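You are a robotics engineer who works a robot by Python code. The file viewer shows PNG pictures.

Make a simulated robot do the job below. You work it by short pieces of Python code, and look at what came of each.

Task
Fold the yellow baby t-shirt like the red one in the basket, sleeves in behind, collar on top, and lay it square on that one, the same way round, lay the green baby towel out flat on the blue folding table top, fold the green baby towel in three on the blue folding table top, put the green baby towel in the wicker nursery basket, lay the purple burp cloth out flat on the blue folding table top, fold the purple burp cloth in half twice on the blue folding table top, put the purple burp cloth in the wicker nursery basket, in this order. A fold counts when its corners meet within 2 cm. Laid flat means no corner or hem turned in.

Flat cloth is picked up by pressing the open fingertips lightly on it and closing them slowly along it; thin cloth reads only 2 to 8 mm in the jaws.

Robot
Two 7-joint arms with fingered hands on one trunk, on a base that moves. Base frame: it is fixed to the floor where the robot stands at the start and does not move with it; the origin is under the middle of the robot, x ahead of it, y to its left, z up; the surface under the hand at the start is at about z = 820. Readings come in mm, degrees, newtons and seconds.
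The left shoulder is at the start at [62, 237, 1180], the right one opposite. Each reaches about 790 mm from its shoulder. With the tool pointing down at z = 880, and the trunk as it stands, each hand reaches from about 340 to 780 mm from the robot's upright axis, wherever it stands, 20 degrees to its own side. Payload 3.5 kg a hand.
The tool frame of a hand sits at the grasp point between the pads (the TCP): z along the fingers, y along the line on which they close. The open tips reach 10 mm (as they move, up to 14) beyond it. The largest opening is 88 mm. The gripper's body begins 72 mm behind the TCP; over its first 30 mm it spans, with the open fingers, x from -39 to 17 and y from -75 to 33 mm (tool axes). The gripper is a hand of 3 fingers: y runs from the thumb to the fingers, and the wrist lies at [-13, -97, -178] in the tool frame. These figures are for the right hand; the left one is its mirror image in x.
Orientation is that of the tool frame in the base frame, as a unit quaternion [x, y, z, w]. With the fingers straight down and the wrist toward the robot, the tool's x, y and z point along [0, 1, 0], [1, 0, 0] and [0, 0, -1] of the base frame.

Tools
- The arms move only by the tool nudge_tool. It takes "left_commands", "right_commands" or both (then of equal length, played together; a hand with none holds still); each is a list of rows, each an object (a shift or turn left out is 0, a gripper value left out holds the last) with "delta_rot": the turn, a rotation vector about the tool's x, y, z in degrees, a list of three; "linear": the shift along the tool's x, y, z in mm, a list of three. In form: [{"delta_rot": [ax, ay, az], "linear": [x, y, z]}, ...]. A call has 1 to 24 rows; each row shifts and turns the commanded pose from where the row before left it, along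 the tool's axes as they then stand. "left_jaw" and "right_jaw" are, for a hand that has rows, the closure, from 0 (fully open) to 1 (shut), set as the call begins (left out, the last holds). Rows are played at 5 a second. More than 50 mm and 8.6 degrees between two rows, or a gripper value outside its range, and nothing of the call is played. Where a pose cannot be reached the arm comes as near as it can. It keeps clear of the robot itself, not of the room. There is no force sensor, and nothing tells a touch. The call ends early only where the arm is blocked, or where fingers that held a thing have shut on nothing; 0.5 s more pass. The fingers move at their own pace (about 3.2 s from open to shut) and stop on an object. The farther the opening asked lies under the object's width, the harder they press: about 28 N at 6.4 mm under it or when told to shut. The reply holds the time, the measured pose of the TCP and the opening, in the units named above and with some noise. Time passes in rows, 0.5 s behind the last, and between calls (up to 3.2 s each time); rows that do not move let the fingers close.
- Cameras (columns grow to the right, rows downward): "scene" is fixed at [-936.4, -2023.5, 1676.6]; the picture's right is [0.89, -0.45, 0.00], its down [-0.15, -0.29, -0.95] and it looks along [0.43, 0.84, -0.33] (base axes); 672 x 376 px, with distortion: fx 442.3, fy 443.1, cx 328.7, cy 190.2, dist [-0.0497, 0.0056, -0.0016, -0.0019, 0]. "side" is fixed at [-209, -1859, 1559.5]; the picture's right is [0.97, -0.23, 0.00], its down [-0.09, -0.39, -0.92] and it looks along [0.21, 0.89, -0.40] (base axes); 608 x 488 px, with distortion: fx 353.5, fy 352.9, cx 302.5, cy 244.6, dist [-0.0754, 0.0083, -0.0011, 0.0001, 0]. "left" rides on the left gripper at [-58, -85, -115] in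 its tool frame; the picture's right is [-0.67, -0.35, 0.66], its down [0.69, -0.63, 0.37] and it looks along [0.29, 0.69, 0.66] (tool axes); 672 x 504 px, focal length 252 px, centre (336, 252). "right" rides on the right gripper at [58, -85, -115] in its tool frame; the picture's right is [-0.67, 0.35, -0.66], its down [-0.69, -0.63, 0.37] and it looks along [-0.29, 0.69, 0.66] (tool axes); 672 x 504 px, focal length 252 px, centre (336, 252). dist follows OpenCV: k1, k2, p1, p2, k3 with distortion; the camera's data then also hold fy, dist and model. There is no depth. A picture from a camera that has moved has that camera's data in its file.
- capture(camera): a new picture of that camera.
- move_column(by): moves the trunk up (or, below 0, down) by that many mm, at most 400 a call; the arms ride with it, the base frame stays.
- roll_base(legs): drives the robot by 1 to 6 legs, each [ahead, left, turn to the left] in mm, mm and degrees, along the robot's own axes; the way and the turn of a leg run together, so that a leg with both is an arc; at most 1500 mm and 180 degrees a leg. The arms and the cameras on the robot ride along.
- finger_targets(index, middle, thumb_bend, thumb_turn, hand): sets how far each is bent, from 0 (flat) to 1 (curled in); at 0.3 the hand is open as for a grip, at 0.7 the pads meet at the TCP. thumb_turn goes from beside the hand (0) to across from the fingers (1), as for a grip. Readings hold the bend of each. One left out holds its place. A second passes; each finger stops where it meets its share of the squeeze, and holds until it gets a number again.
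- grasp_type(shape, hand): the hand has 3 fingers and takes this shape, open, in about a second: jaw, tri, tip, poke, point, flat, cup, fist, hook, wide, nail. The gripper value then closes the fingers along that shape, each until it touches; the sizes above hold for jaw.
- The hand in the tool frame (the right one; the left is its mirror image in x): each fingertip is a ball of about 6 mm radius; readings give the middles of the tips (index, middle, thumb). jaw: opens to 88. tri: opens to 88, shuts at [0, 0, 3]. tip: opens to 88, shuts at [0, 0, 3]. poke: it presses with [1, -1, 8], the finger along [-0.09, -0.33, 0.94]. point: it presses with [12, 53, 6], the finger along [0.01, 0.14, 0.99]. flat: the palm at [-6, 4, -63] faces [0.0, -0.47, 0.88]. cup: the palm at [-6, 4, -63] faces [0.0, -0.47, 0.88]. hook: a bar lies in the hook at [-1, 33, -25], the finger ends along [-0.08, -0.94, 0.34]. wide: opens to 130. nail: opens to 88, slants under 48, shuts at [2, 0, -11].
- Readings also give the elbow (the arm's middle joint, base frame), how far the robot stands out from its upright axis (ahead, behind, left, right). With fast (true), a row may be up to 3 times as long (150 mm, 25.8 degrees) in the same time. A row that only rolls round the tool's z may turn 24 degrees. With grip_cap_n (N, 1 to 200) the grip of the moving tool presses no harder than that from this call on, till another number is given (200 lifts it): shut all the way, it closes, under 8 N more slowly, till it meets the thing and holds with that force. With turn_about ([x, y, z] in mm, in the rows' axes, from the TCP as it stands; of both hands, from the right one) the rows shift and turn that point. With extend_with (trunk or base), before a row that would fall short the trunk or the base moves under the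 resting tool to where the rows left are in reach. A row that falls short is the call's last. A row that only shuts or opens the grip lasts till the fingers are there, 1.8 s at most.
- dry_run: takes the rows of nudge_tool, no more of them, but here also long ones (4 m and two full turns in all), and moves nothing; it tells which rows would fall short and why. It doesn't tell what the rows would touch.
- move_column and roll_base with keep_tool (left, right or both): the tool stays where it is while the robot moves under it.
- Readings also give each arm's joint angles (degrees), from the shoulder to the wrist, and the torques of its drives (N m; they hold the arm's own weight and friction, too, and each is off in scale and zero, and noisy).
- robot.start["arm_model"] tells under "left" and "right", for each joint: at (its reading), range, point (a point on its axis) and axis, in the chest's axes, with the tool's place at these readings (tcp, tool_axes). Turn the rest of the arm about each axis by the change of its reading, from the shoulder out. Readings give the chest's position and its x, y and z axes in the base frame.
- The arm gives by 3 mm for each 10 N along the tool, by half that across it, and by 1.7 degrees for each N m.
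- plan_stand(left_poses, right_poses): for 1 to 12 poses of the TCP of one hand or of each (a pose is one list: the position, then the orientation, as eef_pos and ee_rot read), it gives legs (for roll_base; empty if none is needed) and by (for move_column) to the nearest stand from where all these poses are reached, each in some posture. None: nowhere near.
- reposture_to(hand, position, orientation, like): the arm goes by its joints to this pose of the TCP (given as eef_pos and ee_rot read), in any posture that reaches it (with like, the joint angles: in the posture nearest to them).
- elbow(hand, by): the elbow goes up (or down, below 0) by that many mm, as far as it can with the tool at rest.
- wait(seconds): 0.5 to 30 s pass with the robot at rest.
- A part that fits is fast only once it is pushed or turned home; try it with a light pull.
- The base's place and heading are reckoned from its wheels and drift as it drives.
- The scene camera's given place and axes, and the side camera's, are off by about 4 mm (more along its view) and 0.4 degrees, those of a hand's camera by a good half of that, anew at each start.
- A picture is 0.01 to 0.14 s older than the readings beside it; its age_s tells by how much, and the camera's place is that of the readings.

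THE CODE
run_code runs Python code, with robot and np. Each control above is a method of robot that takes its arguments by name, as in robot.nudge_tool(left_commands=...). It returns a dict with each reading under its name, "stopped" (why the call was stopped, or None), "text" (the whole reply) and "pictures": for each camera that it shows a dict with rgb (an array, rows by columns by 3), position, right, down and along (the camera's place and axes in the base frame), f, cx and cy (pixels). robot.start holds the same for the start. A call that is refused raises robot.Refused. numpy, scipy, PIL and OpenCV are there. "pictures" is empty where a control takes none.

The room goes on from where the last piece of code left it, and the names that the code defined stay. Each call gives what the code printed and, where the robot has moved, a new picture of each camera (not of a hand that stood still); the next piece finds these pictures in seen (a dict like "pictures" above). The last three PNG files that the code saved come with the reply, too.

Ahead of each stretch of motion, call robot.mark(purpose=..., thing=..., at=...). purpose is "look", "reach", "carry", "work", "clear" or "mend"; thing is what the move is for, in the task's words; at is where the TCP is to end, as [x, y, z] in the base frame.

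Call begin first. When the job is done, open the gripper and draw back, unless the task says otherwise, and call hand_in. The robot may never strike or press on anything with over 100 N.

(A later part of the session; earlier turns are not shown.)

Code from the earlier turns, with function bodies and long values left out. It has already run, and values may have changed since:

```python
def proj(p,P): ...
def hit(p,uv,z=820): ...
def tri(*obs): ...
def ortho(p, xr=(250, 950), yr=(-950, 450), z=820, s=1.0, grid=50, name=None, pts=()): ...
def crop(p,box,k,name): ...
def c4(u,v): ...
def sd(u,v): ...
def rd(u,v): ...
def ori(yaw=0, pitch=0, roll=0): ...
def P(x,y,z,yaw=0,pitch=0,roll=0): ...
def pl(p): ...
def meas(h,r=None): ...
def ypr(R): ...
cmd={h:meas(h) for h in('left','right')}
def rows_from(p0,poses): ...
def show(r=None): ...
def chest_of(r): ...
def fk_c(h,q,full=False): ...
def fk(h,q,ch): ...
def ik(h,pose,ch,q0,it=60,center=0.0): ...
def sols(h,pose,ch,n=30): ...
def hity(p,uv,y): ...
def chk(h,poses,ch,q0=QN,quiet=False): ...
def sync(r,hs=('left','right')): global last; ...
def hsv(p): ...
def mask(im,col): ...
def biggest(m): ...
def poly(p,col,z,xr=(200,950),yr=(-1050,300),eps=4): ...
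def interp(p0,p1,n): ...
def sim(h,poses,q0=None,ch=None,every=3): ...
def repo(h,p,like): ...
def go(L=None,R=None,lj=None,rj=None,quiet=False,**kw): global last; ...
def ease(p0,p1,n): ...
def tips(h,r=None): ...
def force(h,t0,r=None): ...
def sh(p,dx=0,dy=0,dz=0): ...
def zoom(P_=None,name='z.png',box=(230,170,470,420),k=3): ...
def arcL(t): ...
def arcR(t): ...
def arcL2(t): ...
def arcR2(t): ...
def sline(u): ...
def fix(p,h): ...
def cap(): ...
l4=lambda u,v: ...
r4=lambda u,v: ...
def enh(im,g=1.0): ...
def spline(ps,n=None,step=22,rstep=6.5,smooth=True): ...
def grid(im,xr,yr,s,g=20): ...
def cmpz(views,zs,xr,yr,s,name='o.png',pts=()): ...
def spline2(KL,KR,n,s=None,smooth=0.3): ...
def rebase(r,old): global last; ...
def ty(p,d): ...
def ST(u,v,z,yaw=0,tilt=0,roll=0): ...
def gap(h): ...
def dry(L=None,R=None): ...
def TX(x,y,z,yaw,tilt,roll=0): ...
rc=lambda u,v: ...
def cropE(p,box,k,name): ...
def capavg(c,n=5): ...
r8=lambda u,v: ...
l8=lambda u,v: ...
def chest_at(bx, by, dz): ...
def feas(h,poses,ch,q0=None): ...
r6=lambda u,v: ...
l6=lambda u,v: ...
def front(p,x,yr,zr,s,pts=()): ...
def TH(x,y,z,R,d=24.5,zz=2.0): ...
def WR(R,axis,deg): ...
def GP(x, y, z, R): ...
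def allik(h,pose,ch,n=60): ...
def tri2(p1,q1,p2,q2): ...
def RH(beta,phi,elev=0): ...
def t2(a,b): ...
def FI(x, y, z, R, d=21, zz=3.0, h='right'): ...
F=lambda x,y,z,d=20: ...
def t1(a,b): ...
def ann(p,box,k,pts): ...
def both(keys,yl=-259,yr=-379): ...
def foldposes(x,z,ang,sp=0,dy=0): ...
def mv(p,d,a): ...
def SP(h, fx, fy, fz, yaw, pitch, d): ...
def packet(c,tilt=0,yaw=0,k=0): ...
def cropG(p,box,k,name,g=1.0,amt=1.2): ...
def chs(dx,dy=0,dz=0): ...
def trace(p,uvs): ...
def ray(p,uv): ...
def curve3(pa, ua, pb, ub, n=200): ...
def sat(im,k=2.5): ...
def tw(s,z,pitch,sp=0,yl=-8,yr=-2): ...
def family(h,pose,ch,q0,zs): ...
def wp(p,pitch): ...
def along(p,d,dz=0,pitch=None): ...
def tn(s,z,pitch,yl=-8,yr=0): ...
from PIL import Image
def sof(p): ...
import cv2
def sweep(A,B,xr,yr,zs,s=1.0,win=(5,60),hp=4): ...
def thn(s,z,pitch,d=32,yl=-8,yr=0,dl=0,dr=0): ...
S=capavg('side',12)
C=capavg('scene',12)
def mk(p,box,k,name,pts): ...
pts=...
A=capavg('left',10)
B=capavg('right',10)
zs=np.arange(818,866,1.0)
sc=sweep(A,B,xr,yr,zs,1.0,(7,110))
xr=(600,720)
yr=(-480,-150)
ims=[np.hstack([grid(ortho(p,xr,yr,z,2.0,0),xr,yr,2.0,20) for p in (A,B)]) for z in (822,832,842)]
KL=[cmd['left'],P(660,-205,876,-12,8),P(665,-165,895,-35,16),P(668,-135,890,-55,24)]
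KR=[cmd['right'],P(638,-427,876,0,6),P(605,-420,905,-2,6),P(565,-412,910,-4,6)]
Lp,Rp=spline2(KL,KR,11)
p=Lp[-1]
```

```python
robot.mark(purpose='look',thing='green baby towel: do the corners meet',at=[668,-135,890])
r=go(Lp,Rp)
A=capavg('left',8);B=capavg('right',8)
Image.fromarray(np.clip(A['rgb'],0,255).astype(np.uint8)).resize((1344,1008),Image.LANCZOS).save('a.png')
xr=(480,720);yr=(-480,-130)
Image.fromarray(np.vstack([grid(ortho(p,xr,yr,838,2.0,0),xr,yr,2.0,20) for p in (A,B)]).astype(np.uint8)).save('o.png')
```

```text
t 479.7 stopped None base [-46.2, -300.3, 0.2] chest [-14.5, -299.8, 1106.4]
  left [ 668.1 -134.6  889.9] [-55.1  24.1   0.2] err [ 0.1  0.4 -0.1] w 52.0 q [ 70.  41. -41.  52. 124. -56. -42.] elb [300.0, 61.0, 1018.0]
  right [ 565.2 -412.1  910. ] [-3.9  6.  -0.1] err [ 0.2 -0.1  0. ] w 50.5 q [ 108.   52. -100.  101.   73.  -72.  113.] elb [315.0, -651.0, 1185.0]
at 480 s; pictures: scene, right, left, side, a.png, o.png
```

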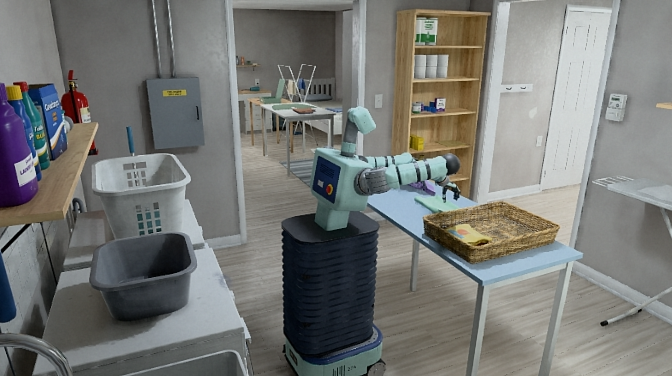

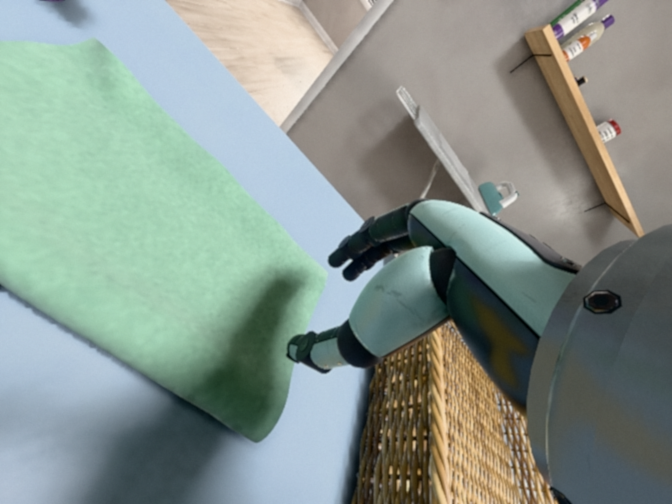

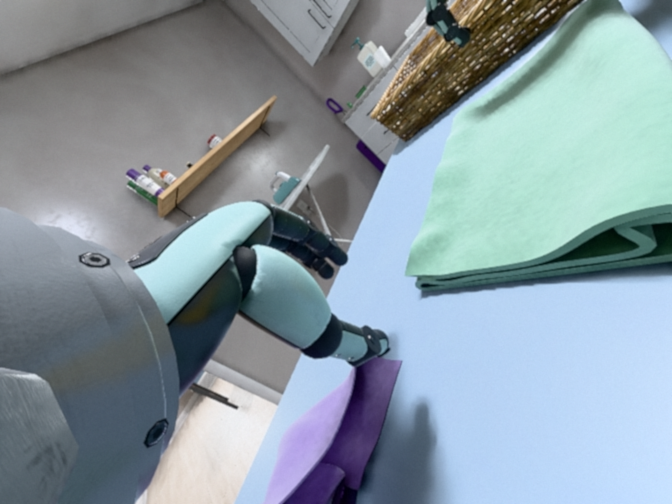

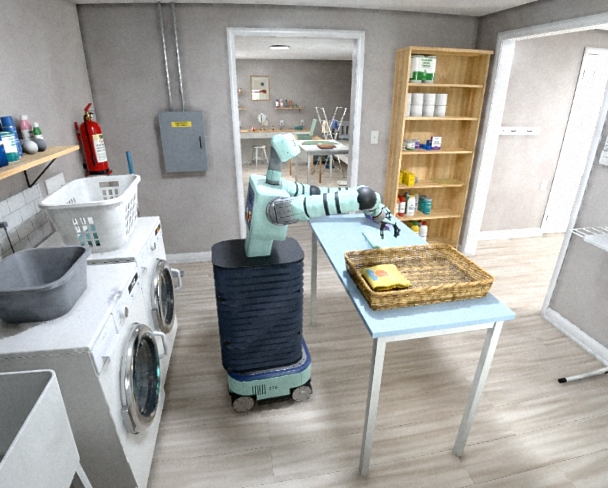

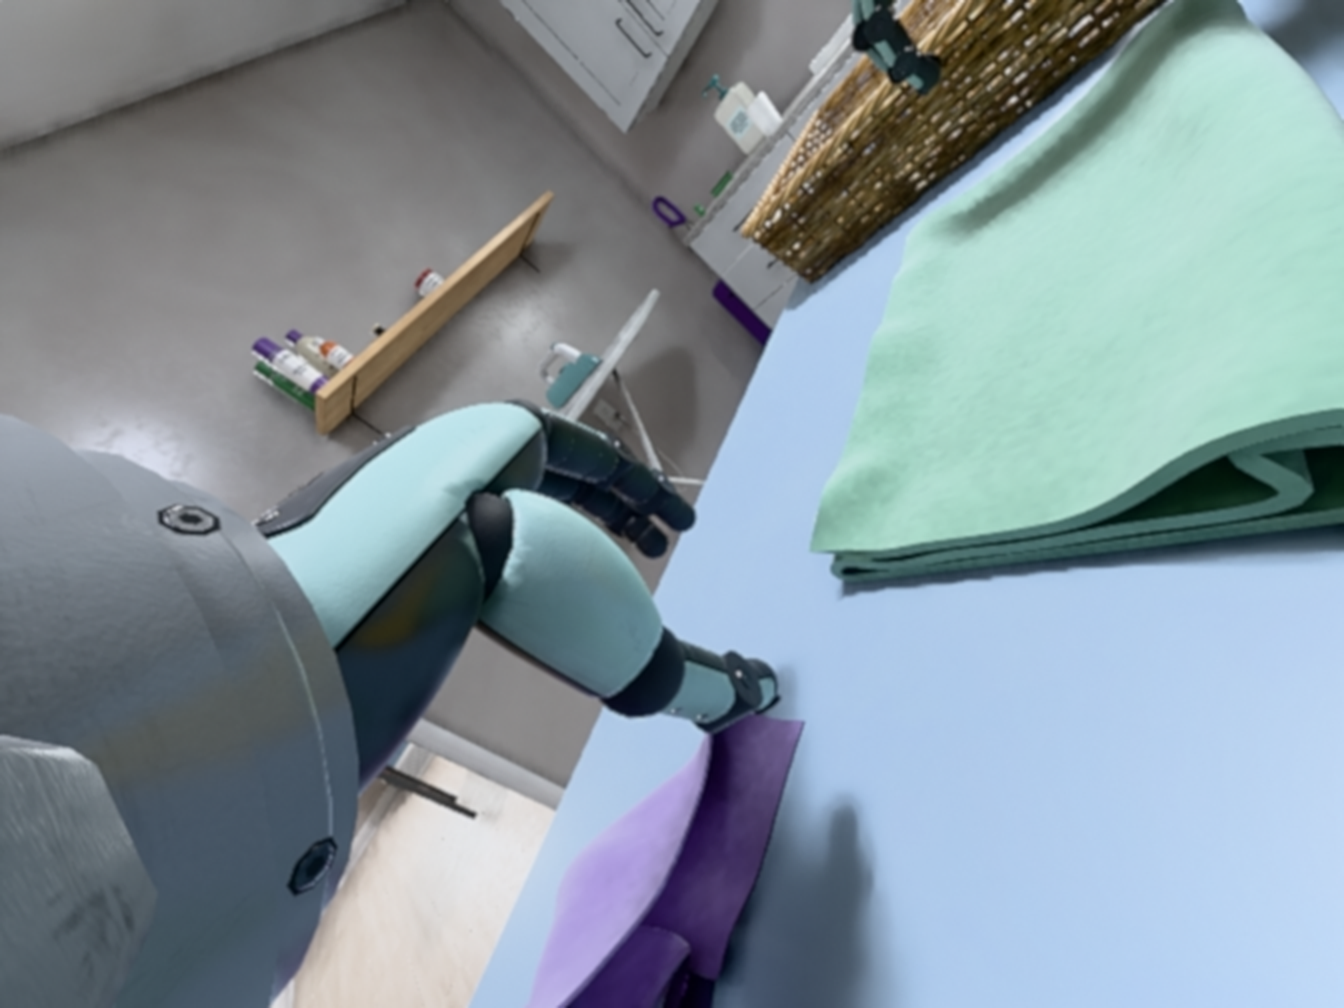

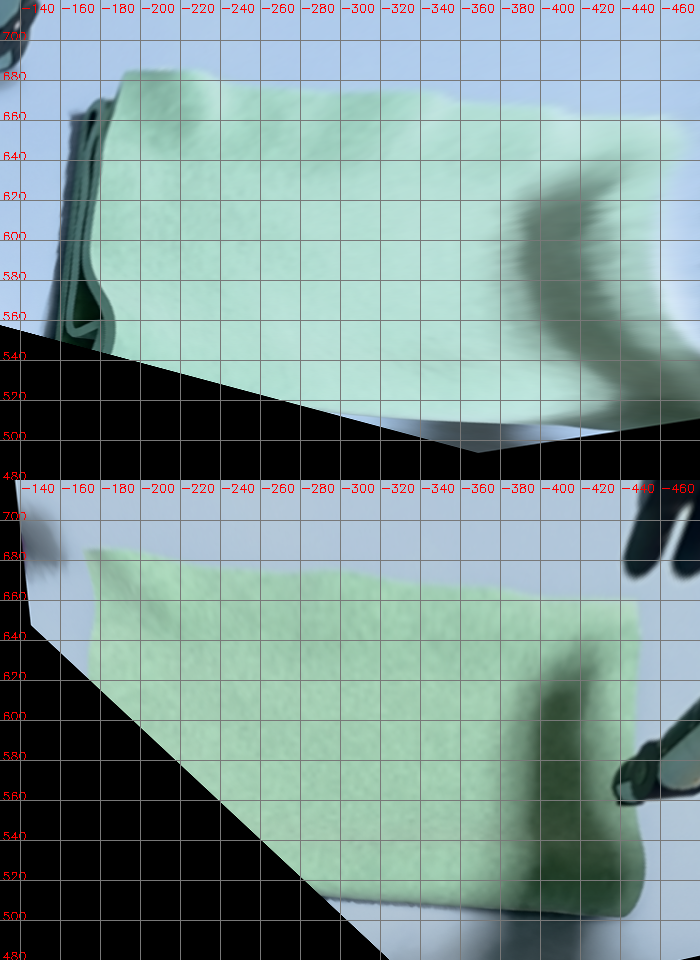

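```python
cropG(A,(392,180,672,320),5,'a.png',g=0.7)
def hity(p,uv,y0=-166,k=-0.085,x0=600):
    o=np.array(p['position'],float); d=hit(p,uv,820)-o
    # plane y=y0+k*(x-x0)
    t=(y0+k*(o[0]-x0)-o[1])/(d[1]-k*d[0]); return o+t*d
for nm,uv in [('bottom far',(421,290)),('bottom mid',(560,275)),('bottom near',(670,260)),('far fold',(417,286)),('hem',(406,275)),('inner U',(654,245)),('inner hem',(616,228)),('top',(668,208)),('top mid',(540,260))]:
    print(nm,[hity(A,uv,y0) for y0 in (-160,-166,-172)])
print(hit(A,(560,275),822),hit(A,(670,260),822),hit(A,(421,290),822))
for nm,uv,z in [('near R corner',(259,441),835),('near fold',(100,345),835),('near fold',(5,288),835),('hem R',(327,278),842),('hem L',(95,39),842)]:
    print(nm,hit(B,uv,z))
print(tri((A,(406,275)),(B,(95,39))))
```

```text
bottom far [array([ 655.9, -164.8,  846.5]), array([ 662.8, -171.3,  839. ]), array([ 669.7, -177.9,  831.5])]
bottom mid [array([ 581.9, -158.5,  841.1]), array([ 583.9, -164.6,  833.2]), array([ 586. , -170.8,  825.4])]
bottom near [array([ 550.6, -155.8,  840.6]), array([ 550.6, -161.8,  832.8]), array([ 550.6, -167.8,  824.9])]
far fold [array([ 655.4, -164.7,  851.4]), array([ 662.3, -171.3,  844.3]), array([ 669.2, -177.9,  837.1])]
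hem [array([ 654.1, -164.6,  864.4]), array([ 660.9, -171.2,  858.1]), array([ 667.7, -177.8,  851.8])]
inner U [array([ 552.1, -155.9,  850.4]), array([ 552.3, -161.9,  843.2]), array([ 552.4, -168. ,  835.9])]
inner hem [array([ 558. , -156.4,  863.2]), array([ 558.5, -162.5,  856.8]), array([ 559. , -168.5,  850.4])]
top [array([ 545.8, -155.4,  866.8]), array([ 545.5, -161.4,  860.6]), array([ 545.2, -167.3,  854.5])]
top mid [array([ 584.4, -158.7,  854. ]), array([ 586.6, -164.9,  847. ]), array([ 588.8, -171. ,  840. ])]
[ 586.9 -173.5  822. ] [ 550.6 -170.   822. ] [ 678.5 -186.3  822. ]
near R corner [ 503.6 -445.3  835. ]
near fold [ 509.9 -338.1  835. ]
near fold [ 512.4 -292.1  835. ]
hem R [ 648.6 -447.4  842. ]
hem L [ 679.1 -177.2  842. ]
(array([ 672.7, -182.5,  847.3]), [0.1, 0.1])
at 480 s; pictures: a.png
```

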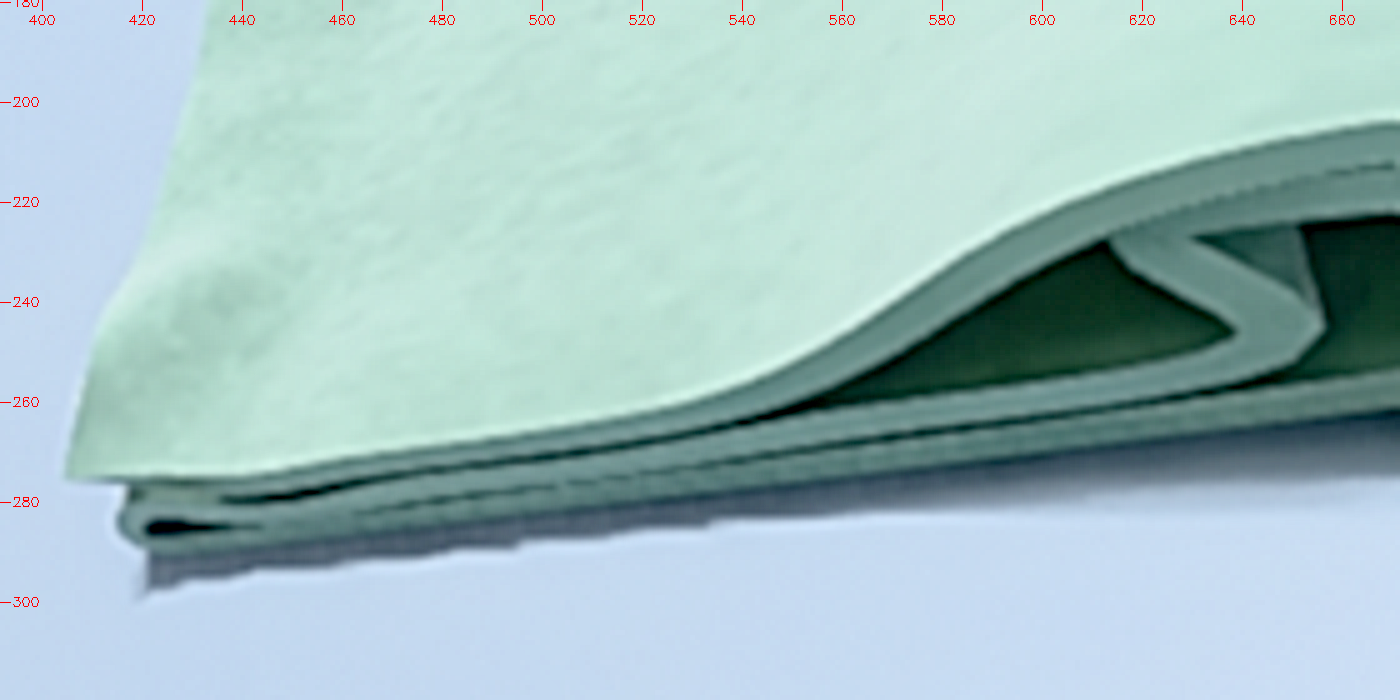

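```python
KL=[cmd['left'],P(615,-130,890,-55,24)]
KR=[cmd['right'],P(590,-440,915,25,12),P(603,-465,908,52,20)]
Lp=interp(cmd['left'],KL[1],9); Rp=spline(KR,9)
print(len(Lp),len(Rp))
print(sim('left',Lp)); print(sim('right',Rp))
p=Rp[-1]; print('cam',p[0]+p[1].apply([58,-85,-115]),'wrist',p[0]+p[1].apply([-13,-97,-178]),'thumb base',p[0]+p[1].apply([0,-57,-40]),p[0]+p[1].apply([-39,-75,-72]),p[0]+p[1].apply([0,-32,2]))
```

```text
9 9
   left [ 650.3 -133.3  890. ] [-55.  24.   0.] q [ 68.  44. -42.  59. 123. -54. -38.] e 0 a 0 elb [ 291.   80. 1012.]
   left [ 632.7 -131.7  890. ] [-55.  24.   0.] q [ 65.  48. -42.  66. 121. -51. -35.] e 0 a 0 elb [ 278.   99. 1010.]
   left [ 615. -130.  890.] [-55.  24.   0.] q [ 63.  51. -43.  73. 119. -48. -32.] e 0 a 0 elb [ 266.  115. 1009.]
[ 62.7  51.1 -42.8  72.9 119.  -48.5 -32. ]
   right [ 581.8 -429.2  914.4] [13.5  9.6  0.4] q [103.  59. -98. 100.  64. -50.  88.] e 0 a 0 elb [ 301. -686. 1174.]
   right [ 595.7 -449.2  914. ] [34.6 14.9  0.5] q [ 104.   64. -106.   93.   75.  -17.   44.] e 0 a 0 elb [ 287. -705. 1180.]
   right [ 603. -465.  908.] [52. 20.  0.] q [ 81.  64. -75.  81. 131. -30. -32.] e 0 a 0 elb [ 274. -731. 1100.]
[ 80.8  63.7 -75.1  81.4 131.2 -30.3 -31.8]
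cam [ 483.9 -523.2  987. ] wrist [ 519.6 -592.8 1042.1] thumb base [ 561.6 -518.   926.1] [ 575.2 -564.   950. ] [ 584.9 -488.2  895.2]
at 480 s; pictures: none, as the robot has not moved
```

```python
robot.mark(purpose='look',thing='green baby towel: inner hem at the near fold',at=[612,-128,886])
Lp=interp(cmd['left'],P(612,-128,886,-55,24),4)
r=go(Lp,None)
A2=capavg('left',8)
cropG(A2,(350,150,672,350),4,'a.png',g=0.7)
```

```text
t 481.0 stopped None base [-46.2, -300.3, 0.2] chest [-14.9, -299.6, 1106.8]
  left [ 610.9 -127.5  886.2] [-54.9  24.1   0.1] err [-1.1  0.5  0.2] w 52.0 q [ 62.  53. -44.  75. 120. -47. -32.] elb [259.0, 121.0, 1012.0]
  right [ 565.3 -412.   909.9] [-4.   6.  -0.1] err [ 0.3  0.  -0.1] w 50.5 q [ 107.   52. -100.  101.   73.  -72.  113.] elb [315.0, -651.0, 1185.0]
at 481 s; pictures: scene, left, side, a.png
```

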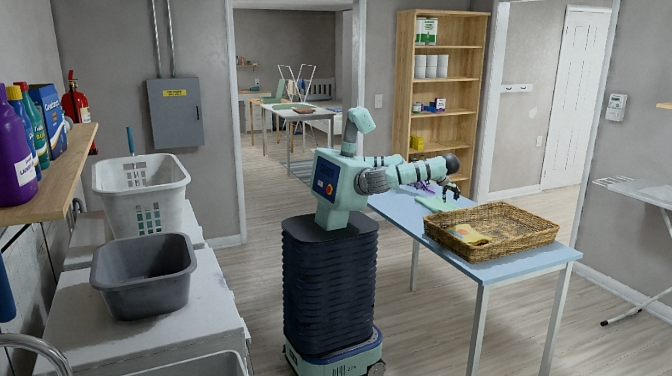

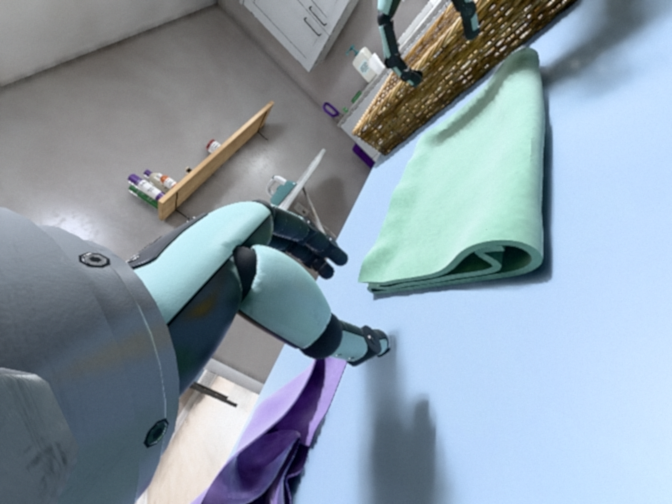

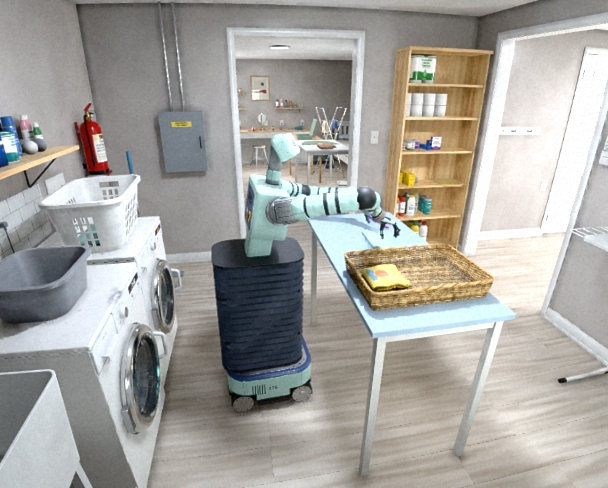

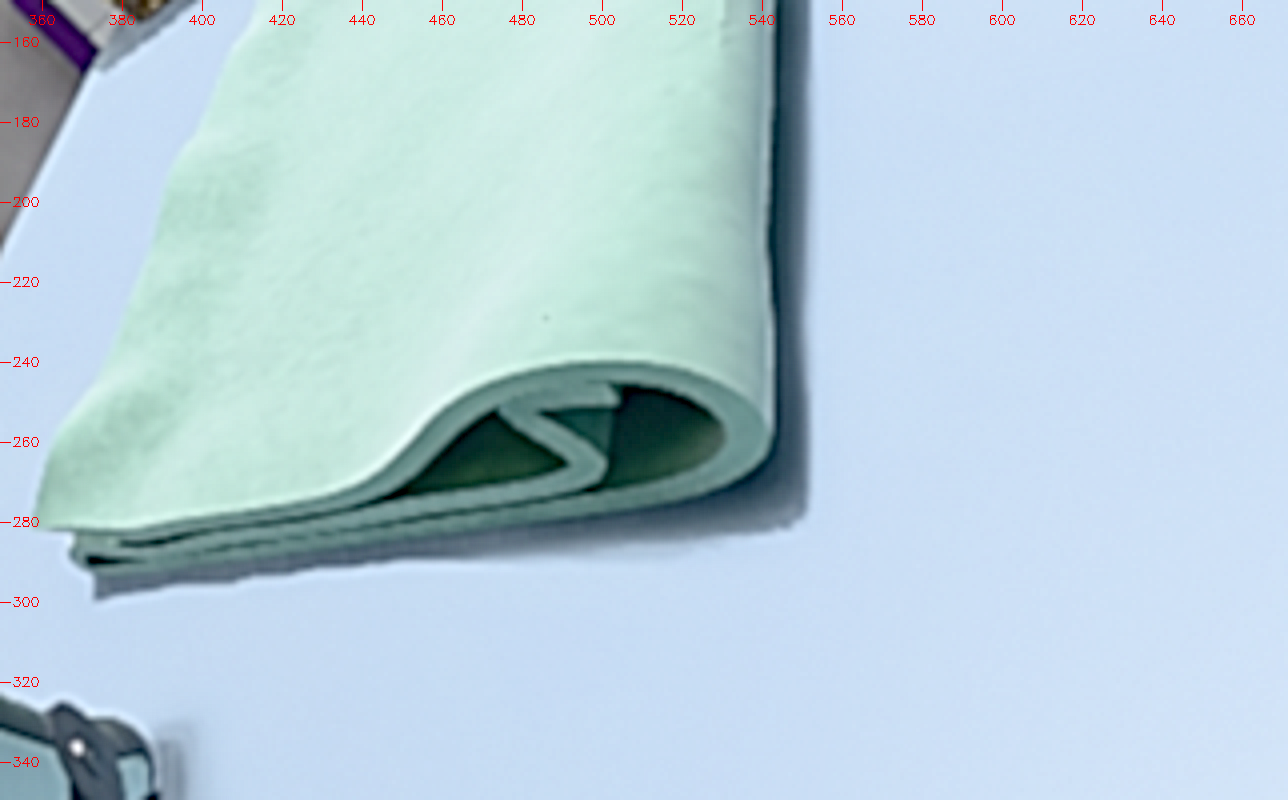

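```python
for nm,a,b in [('inner U',(657,245),(501.5,265)),('Z top',(613,228),(473.5,251)),('hem',(406,275),(358,281)),('far fold',(415,284),(366.5,287)),('far hole',(421,285),(371.5,289.5))]:
    print(nm,tri((A,a),(A2,b)))
# side-plane rectified profile
def prof(p,y0,k=-0.085,xr=(500,700),zr=(810,875),s=6):
    X,Z=np.meshgrid(np.arange(xr[0],xr[1],1/s),np.arange(zr[1],zr[0],-1/s))
    Pw=np.stack([X,y0+k*(X-600),Z],-1).reshape(-1,3)
    d=Pw-np.array(p['position'])
    u=p['cx']+p['f']*(d@np.array(p['right']))/(d@np.array(p['along'])); v=p['cy']+p['f']*(d@np.array(p['down']))/(d@np.array(p['along']))
    im=cv2.remap(np.clip(p['rgb'],0,255).astype(np.uint8),u.reshape(X.shape).astype(np.float32),v.reshape(X.shape).astype(np.float32),cv2.INTER_CUBIC)
    im=(255*(im/255.)**0.7).astype(np.uint8)
    for x in range(xr[0],xr[1],20):
        cv2.line(im,(int((x-xr[0])*s),0),(int((x-xr[0])*s),im.shape[0]),(150,150,150),1);cv2.putText(im,str(x),(int((x-xr[0])*s)+2,12),0,0.4,(255,0,0))
    for z in range(zr[0],zr[1],10):
        cv2.line(im,(0,int((zr[1]-z)*s)),(im.shape[1],int((zr[1]-z)*s)),(150,150,150),1);cv2.putText(im,str(z),(2,int((zr[1]-z)*s)-2),0,0.4,(255,0,0))
    return im
Image.fromarray(np.vstack([prof(A,-173,-0.1),prof(A2,-173,-0.1)])).save('p.png')
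```

```text
inner U (array([ 551.7, -171. ,  832.2]), [0.2, 0.2])
Z top (array([ 560. , -173.4,  846.8]), [0.7, 0.7])
hem (array([ 672.6, -182.9,  847.4]), [0.4, 0.4])
far fold (array([ 674.6, -184.2,  834.5]), [1.0, 1.0])
far hole (array([ 672.1, -184.6,  830. ]), [0.2, 0.2])
at 481 s; pictures: p.png
```

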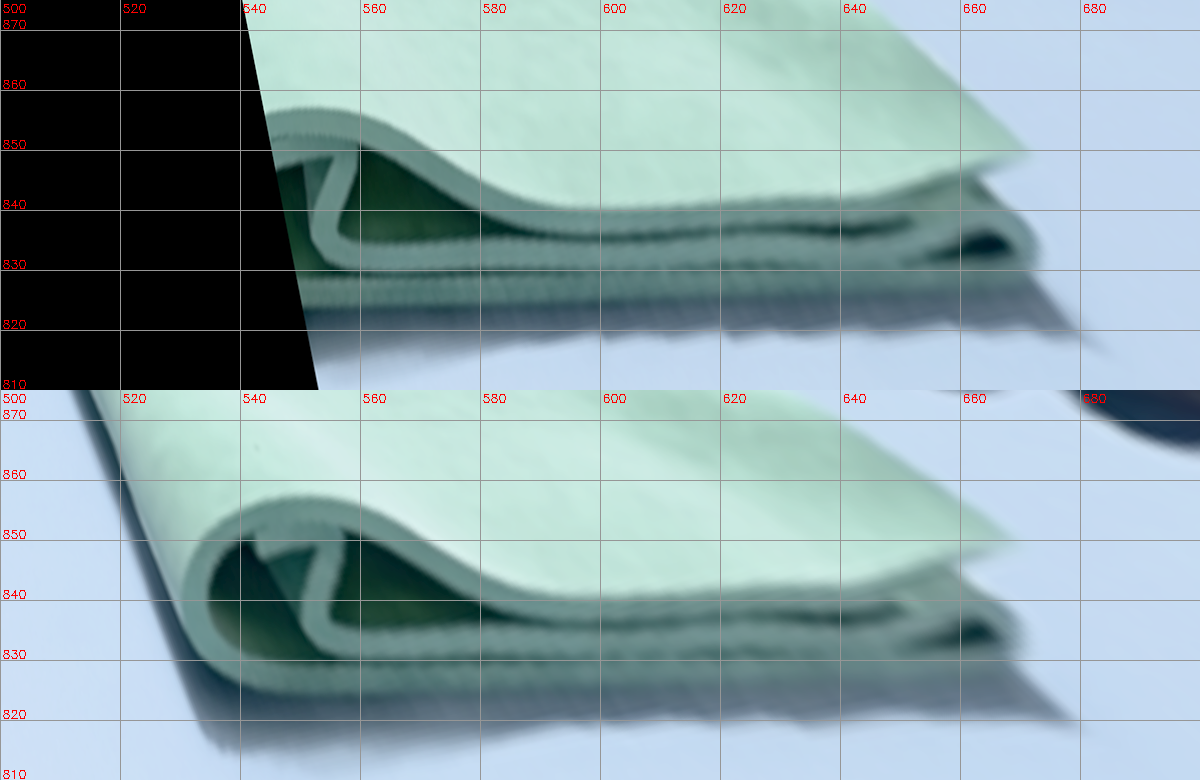

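```python
def camof(h,p):
    m=1 if h=='right' else -1
    R=p[1]
    return dict(position=p[0]+R.apply([58*m,-85,-115]),right=R.apply([-0.67,0.35*m,-0.66*m]),down=R.apply([-0.69*m,-0.63,0.37]),along=R.apply([-0.29*m,0.69,0.66]),f=252,cx=336,cy=252)
def pj(c,X):
    d=np.array(X,float)-c['position']; return np.array([c['cx']+c['f']*d@c['right']/(d@c['along']),c['cy']+c['f']*d@c['down']/(d@c['along'])])
for p in [P(600,-490,915,40,16),P(605,-505,930,35,16),P(590,-475,905,45,18),P(610,-520,938,30,18)]:
    c=camof('right',p)
    print(c['position'],pj(c,(505,-443,838)),pj(c,(648,-447,838)),'thumb',p[0]+p[1].apply([0,-32,2]),p[0]+p[1].apply([0,-50,-35]),p[0]+p[1].apply([-39,-75,-72]))
    sim('right',spline([cmd['right'],sh(interp(cmd['right'],p,2)[0],dz=8),p],9),every=9)
print('leg',hit(S,(365,473),0),hit(S,(459,456),0))
print([hit(B,uv,908) for uv in [(437,335),(440,420),(445,500)]],[hit(B,uv,822) for uv in [(372,372),(365,440),(355,500)]])
```

```text
[ 475.8 -518.5 1002.1] [ 55.5 302.3] [278.1 289.8] thumb [ 576.9 -509.4  904.3] [ 555.8 -527.1  934.9] [ 554.6 -579.   963.5]
   right [ 600. -490.  915.] [40. 16. -0.] q [ 97.  68. -98.  89. 114. -18.  -5.] e 0 a 0 elb [ 270. -731. 1161.]
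[ 478.8 -522.5 1017.1] [ 16.8 306.8] [254.  280.4] thumb [ 580.3 -522.3  919.3] [ 557.7 -538.1  949.9] [ 552.1 -589.7  978.5]
   right [ 605. -505.  930.] [35. 16.  0.] q [ 102.   70. -104.   90.  105.  -16.    8.] e 0 a 0 elb [ 265. -731. 1181.]
[ 466.7 -516.3  988.1] [ 96.4 306.8] [299.4 305.9] thumb [ 568.9 -496.1  893.2] [ 548.7 -516.3  922.8] [ 551.4 -568.7  950.3]
   right [ 590. -475.  905.] [45. 18.  0.] q [ 122.   55. -143.   88.   66.   22.   41.] e 0 a 0 elb [ 295. -659. 1237.]
[ 480.2 -528.  1021.1] [-37.  311.8] [229.2 272.5] thumb [ 584.2 -534.9  926.2] [ 559.5 -549.2  955.8] [ 548.5 -600.6  983.3]
   right [ 610. -520.  938.] [30. 18.  0.] q [ 108.   71. -112.   92.   86.  -10.   31.] e 0 a 0 elb [ 260. -730. 1198.]
leg [ 292.6 -964.9   -0. ] [  754.3 -1003.      0. ]
[array([ 620.9, -543.4,  908. ]), array([ 547.7, -538.7,  908. ]), array([ 505. , -538.5,  908. ])] [array([ 604. , -554.6,  822. ]), array([ 540.9, -556.8,  822. ]), array([ 499.3, -553.8,  822. ])]
at 481 s; pictures: none, as the robot has not moved
```

```python
for p in [P(600,-610,932,20,0),P(590,-610,930,28,0),P(590,-620,925,25,-5)]:
    c=camof('right',p)
    print(c['position'],pj(c,(505,-443,838)),pj(c,(648,-447,838)),'thumb',p[0]+p[1].apply([0,-32,2]),p[0]+p[1].apply([0,-50,-35]),p[0]+p[1].apply([-39,-75,-72]))
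    sim('right',spline([cmd['right'],P(575,-470,938,5,4),P(585,-550,942,15,2),p],10),every=5)
```

```text
[ 500.3 -584.6 1047. ] [-47.7 165.8] [205.9 154.6] thumb [ 569.9 -620.9  930. ] [ 553.  -627.1  967. ] [ 542.9 -672.3 1004. ]
   right [ 579.6 -508.3  940.9] [ 9.8  3.  -0. ] q [105.  68. -98.  97.  83. -51.  70.] e 0 a 0 elb [ 270. -721. 1194.]
   right [ 600. -610.  932.] [20. -0.  0.] q [ 98.  74. -94.  81. 112. -45.  20.] e 0 a 0 elb [ 249. -749. 1173.]
[ 487.7 -598.7 1045. ] [ 33.2 144.4] [240.  159.4] thumb [ 561.7 -625.   928. ] [ 545.9 -633.5  965. ] [ 542.1 -679.6 1002. ]
   right [ 580.2 -507.6  940.8] [ 9.8  3.  -0. ] q [105.  68. -98.  97.  83. -51.  70.] e 0 a 0 elb [ 271. -720. 1194.]
   right [ 590. -610.  930.] [28. -0.  0.] q [ 95.  75. -91.  81. 119. -46.   6.] e 0 a 0 elb [ 244. -755. 1167.]
[ 497.8 -599.  1047. ] [ 21.1 126.1] [237.6 135.3] thumb [ 561.  -633.5  925.8] [ 547.6 -639.8  964.2] [ 544.5 -684.3 1003.3]
   right [ 580.9 -513.1  941.1] [10.4  2.9 -0. ] q [105.  69. -98.  97.  84. -50.  67.] e 0 a 0 elb [ 268. -723. 1193.]
   right [ 590. -620.  925.] [25. -5. -0.] q [ 97.  73. -93.  77. 121. -52.  10.] e 0 a 0 elb [ 253. -747. 1169.]
at 481 s; pictures: none, as the robot has not moved
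```

```python
robot.mark(purpose='look',thing='green baby towel: corners at the right end',at=[588,-605,930])
KL=[cmd['left'],P(592,-155,895,-38,20),P(570,-185,895,-20,16),P(550,-207,885,-6,13)]
KR=[cmd['right'],P(573,-465,936,5,4),P(582,-545,942,18,3),P(588,-605,930,30,2)]
Lp,Rp=spline2(KL,KR,11)
sim('left',Lp)
r=go(Lp,Rp)
A=capavg('left',8);B=capavg('right',12)
cropG(B,(0,80,300,250),4,'b.png',g=0.7)
```

```text
left [ 595.6 -150.1  894.5] [-41.3  20.8  -0.1] q [ 69.  59. -59.  90.  84. -33.  13.] e 0 a 0 elb [ 263.  137. 1050.]
   left [ 578.3 -174.1  895. ] [-26.7  17.5  -0.2] q [ 68.  55. -57. 100.  57. -53.  57.] e 0 a 0 elb [ 270.  124. 1037.]
   left [ 560.6 -195.9  891.9] [-13.1  14.5  -0.1] q [ 69.  49. -57. 105.  53. -77.  82.] e 0 a 0 elb [ 285.   96. 1023.]
   left [ 550. -207.  885.] [-6. 13.  0.] q [ 70.  45. -57. 105.  53. -89.  94.] e 0 a 0 elb [ 293.   78. 1014.]
t 484.3 stopped None base [-46.2, -300.3, 0.2] chest [-15.4, -300.8, 1107.5]
  left [ 549.9 -207.4  884.2] [-6.1 13.1  0.1] err [-0.1 -0.4 -0.8] w 52.0 q [ 68.  45. -56. 106.  53. -89.  93.] elb [288.0, 77.0, 1012.0]
  right [ 588.2 -604.7  930.1] [30.1  2.   0.2] err [0.2 0.3 0.1] w 50.5 q [ 93.  76. -88.  84. 118. -45.   4.] elb [236.0, -763.0, 1164.0]
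at 484 s; pictures: scene, right, left, side, b.png
```

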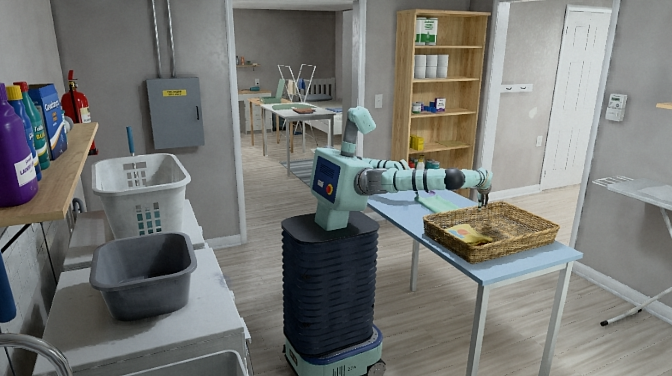

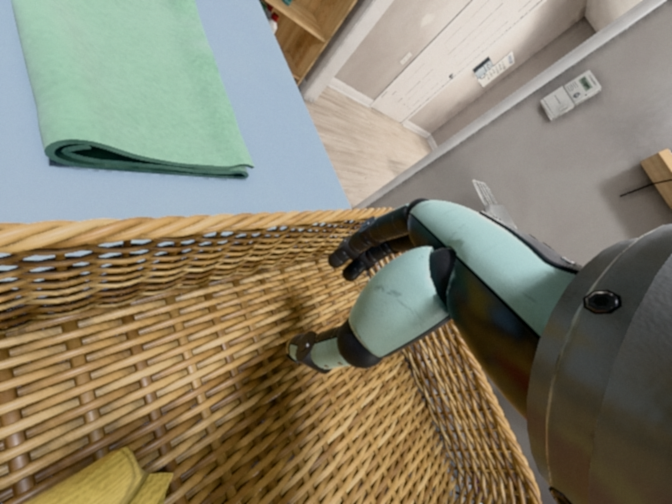

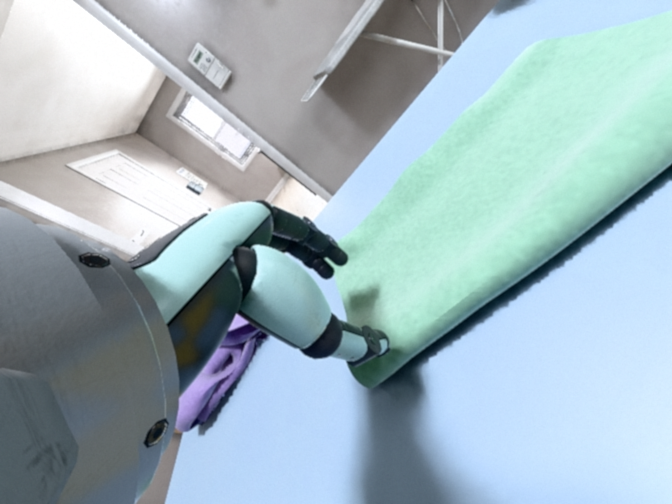

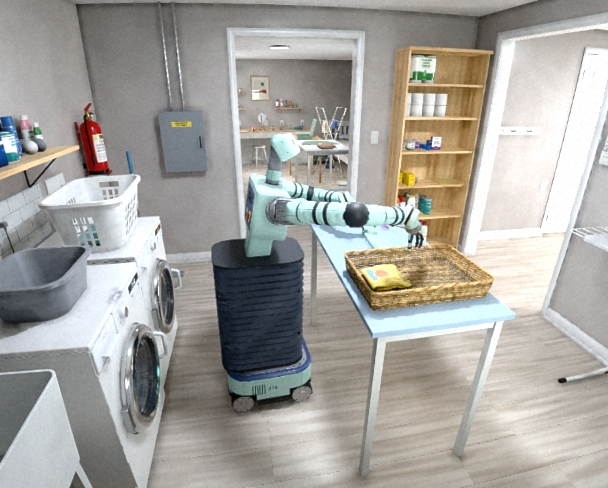

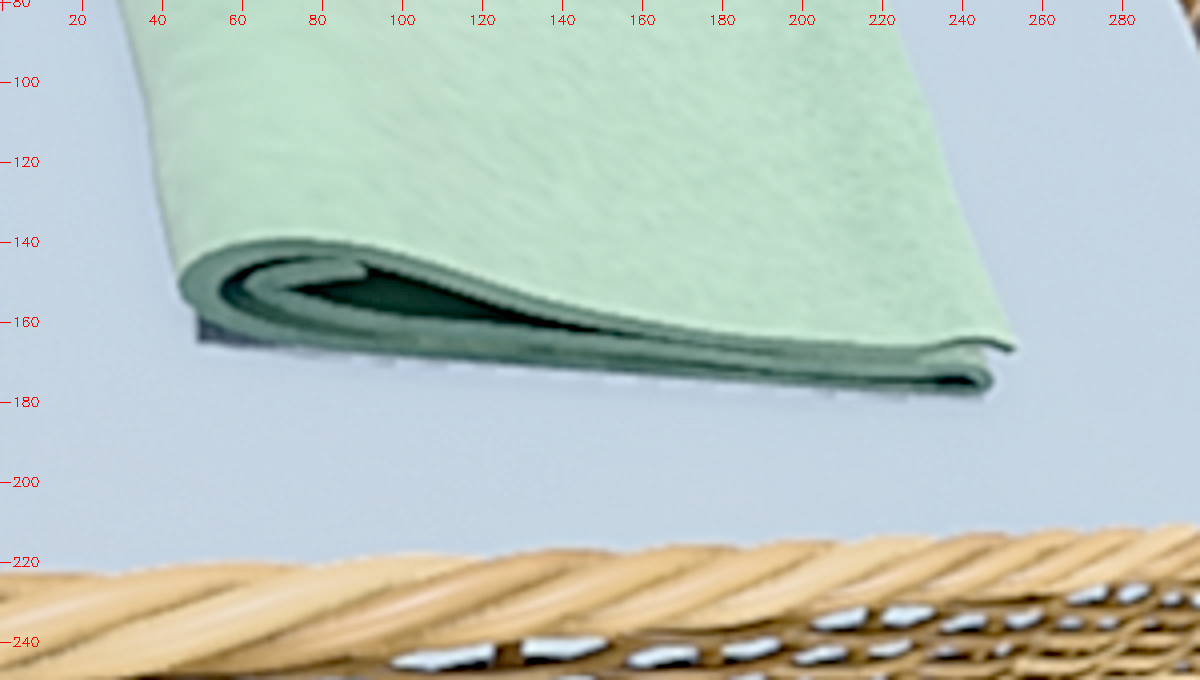

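```python
print([hit(B,uv,821) for uv in [(80,166),(140,171),(240,178)]])
print(tri((B,(253,166.5)),(A,(538,41))))
Image.fromarray(prof(B,-447,-0.05,xr=(480,680))).save('p.png')
xr=(440,820);yr=(-920,-500)
Image.fromarray(np.array(grid(ortho(B,xr,yr,828,2.0,0),xr,yr,2.0,20)).astype(np.uint8)).save('o.png')
```

```text
[array([ 518.8, -440.5,  821. ]), array([ 555.1, -442.4,  821. ]), array([ 647.4, -445.6,  821. ])]
(array([ 650.1, -447.4,  843.9]), [1.5, 1.5])
at 484 s; pictures: p.png, o.png
```

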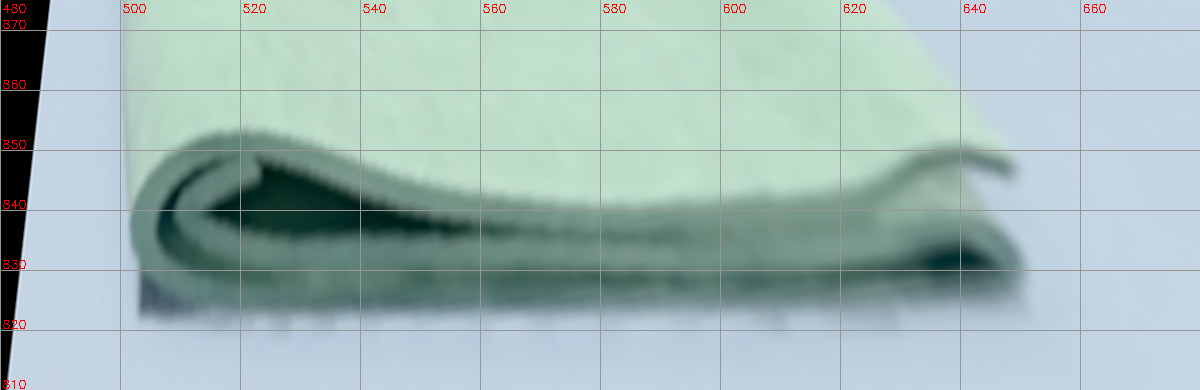

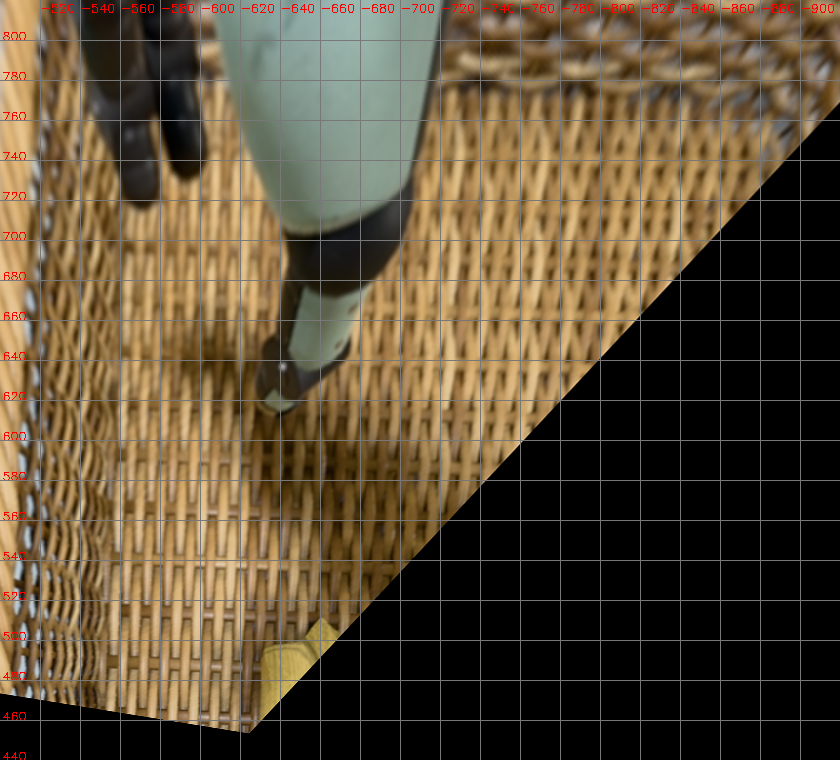

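```python
robot.mark(purpose='reach',thing='green baby towel: near fold',at=[515,-415,880])
KR=[cmd['right'],P(570,-545,942,18,4),P(535,-460,928,4,7),P(515,-415,882,-4,9)]
Rp=spline(KR,11)
Lp=interp(cmd['left'],P(540,-203,882,-6,9),11)
sim('right',Rp)
r=go(Lp,Rp)
A0=capavg('left',8);B0=capavg('right',8)
xr=(480,700);yr=(-480,-130)
Image.fromarray(np.vstack([grid(ortho(p,xr,yr,840,2.5,0),xr,yr,2.5,20) for p in (A0,B0)]).astype(np.uint8)).save('o.png')
zs=np.arange(818,866,1.0)
xr=(490,700);yr=(-410,-210)
sc=sweep(A0,B0,xr,yr,zs,1.0,(7,110))
print([(x,zs[np.nanargmax(sc[:,xr[1]-x,100])],round(np.nanmax(sc[:,xr[1]-x,100]),2)) for x in range(510,680,6)])
```

```text
right [ 572.7 -553.1  941.7] [19.6  3.7 -0. ] q [102.  76. -98.  96.  93. -42.  43.] e 0 a 0 elb [ 242. -751. 1190.]
   right [ 547.2 -488.   935.5] [ 9.   5.9 -0.1] q [106.  70. -99. 108.  72. -55.  86.] e 0 a 0 elb [ 263. -728. 1197.]
   right [ 524.6 -436.3  911. ] [ 0.1  8.  -0. ] q [ 105.   60. -100.  113.   66.  -72.  115.] e 0 a 0 elb [ 295. -690. 1186.]
   right [ 515. -415.  882.] [-4.  9.  0.] q [ 103.   54. -101.  113.   63.  -80.  128.] e 0 a 0 elb [ 313. -666. 1168.]
t 487.7 stopped None base [-46.2, -300.3, 0.2] chest [-15.0, -300.1, 1106.4]
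  left [ 539.5 -202.   881.3] [-6.1  9.2  0.2] err [-0.5  1.  -0.7] w 52.0 q [ 69.  46. -56. 107.  58. -92.  93.] elb [288.0, 80.0, 1015.0]
  right [ 515.5 -414.6  881.9] [-3.8  9.   0.2] err [ 0.5  0.4 -0.1] w 50.5 q [ 103.   54. -101.  114.   64.  -80.  128.] elb [311.0, -668.0, 1169.0]
[(510, np.float64(841.0), np.float64(0.05)), (516, np.float64(851.0), np.float64(0.29)), (522, np.float64(853.0), np.float64(0.36)), (528, np.float64(852.0), np.float64(0.34)), (534, np.float64(821.0), np.float64(0.16)), (540, np.float64(819.0), np.float64(0.19)), (546, np.float64(864.0), np.float64(0.23)), (552, np.float64(840.0), np.float64(0.28)), (558, np.float64(818.0), np.float64(0.33)), (564, np.float64(839.0), np.float64(0.27)), (570, np.float64(838.0), np.float64(0.36)), (576, np.float64(837.0), np.float64(0.24)), (582, np.float64(838.0), np.float64(0.47)), (588, np.float64(837.0), np.float64(0.5)), (594, np.float64(837.0), np.float64(0.52)), (600, np.float64(836.0), np.float64(0.49)), (606, np.float64(838.0), np.float64(0.46)), (612, np.float64(837.0), np.float64(0.46)), (618, np.float64(837.0), np.float64(0.44)), (624, np.float64(839.0), np.float64(0.54)), (630, np.float64(838.0), np.float64(0.68)), (636, np.float64(841.0), np.float64(0.75)), (642, np.float64(846.0), np.float64(0.66)), (648, np.float64(848.0), np.float64(0.64)), (654, np.float64(848.0), np.float64(0.55)), (660, np.float64(852.0), np.float64(0.47)), (666, np.float64(822.0), np.float64(0.32)), (672, np.float64(820.0), np.float64(0.32)), (678, np.float64(851.0), np.float64(0.18))]
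at 488 s; pictures: scene, right, left, side, o.png
```

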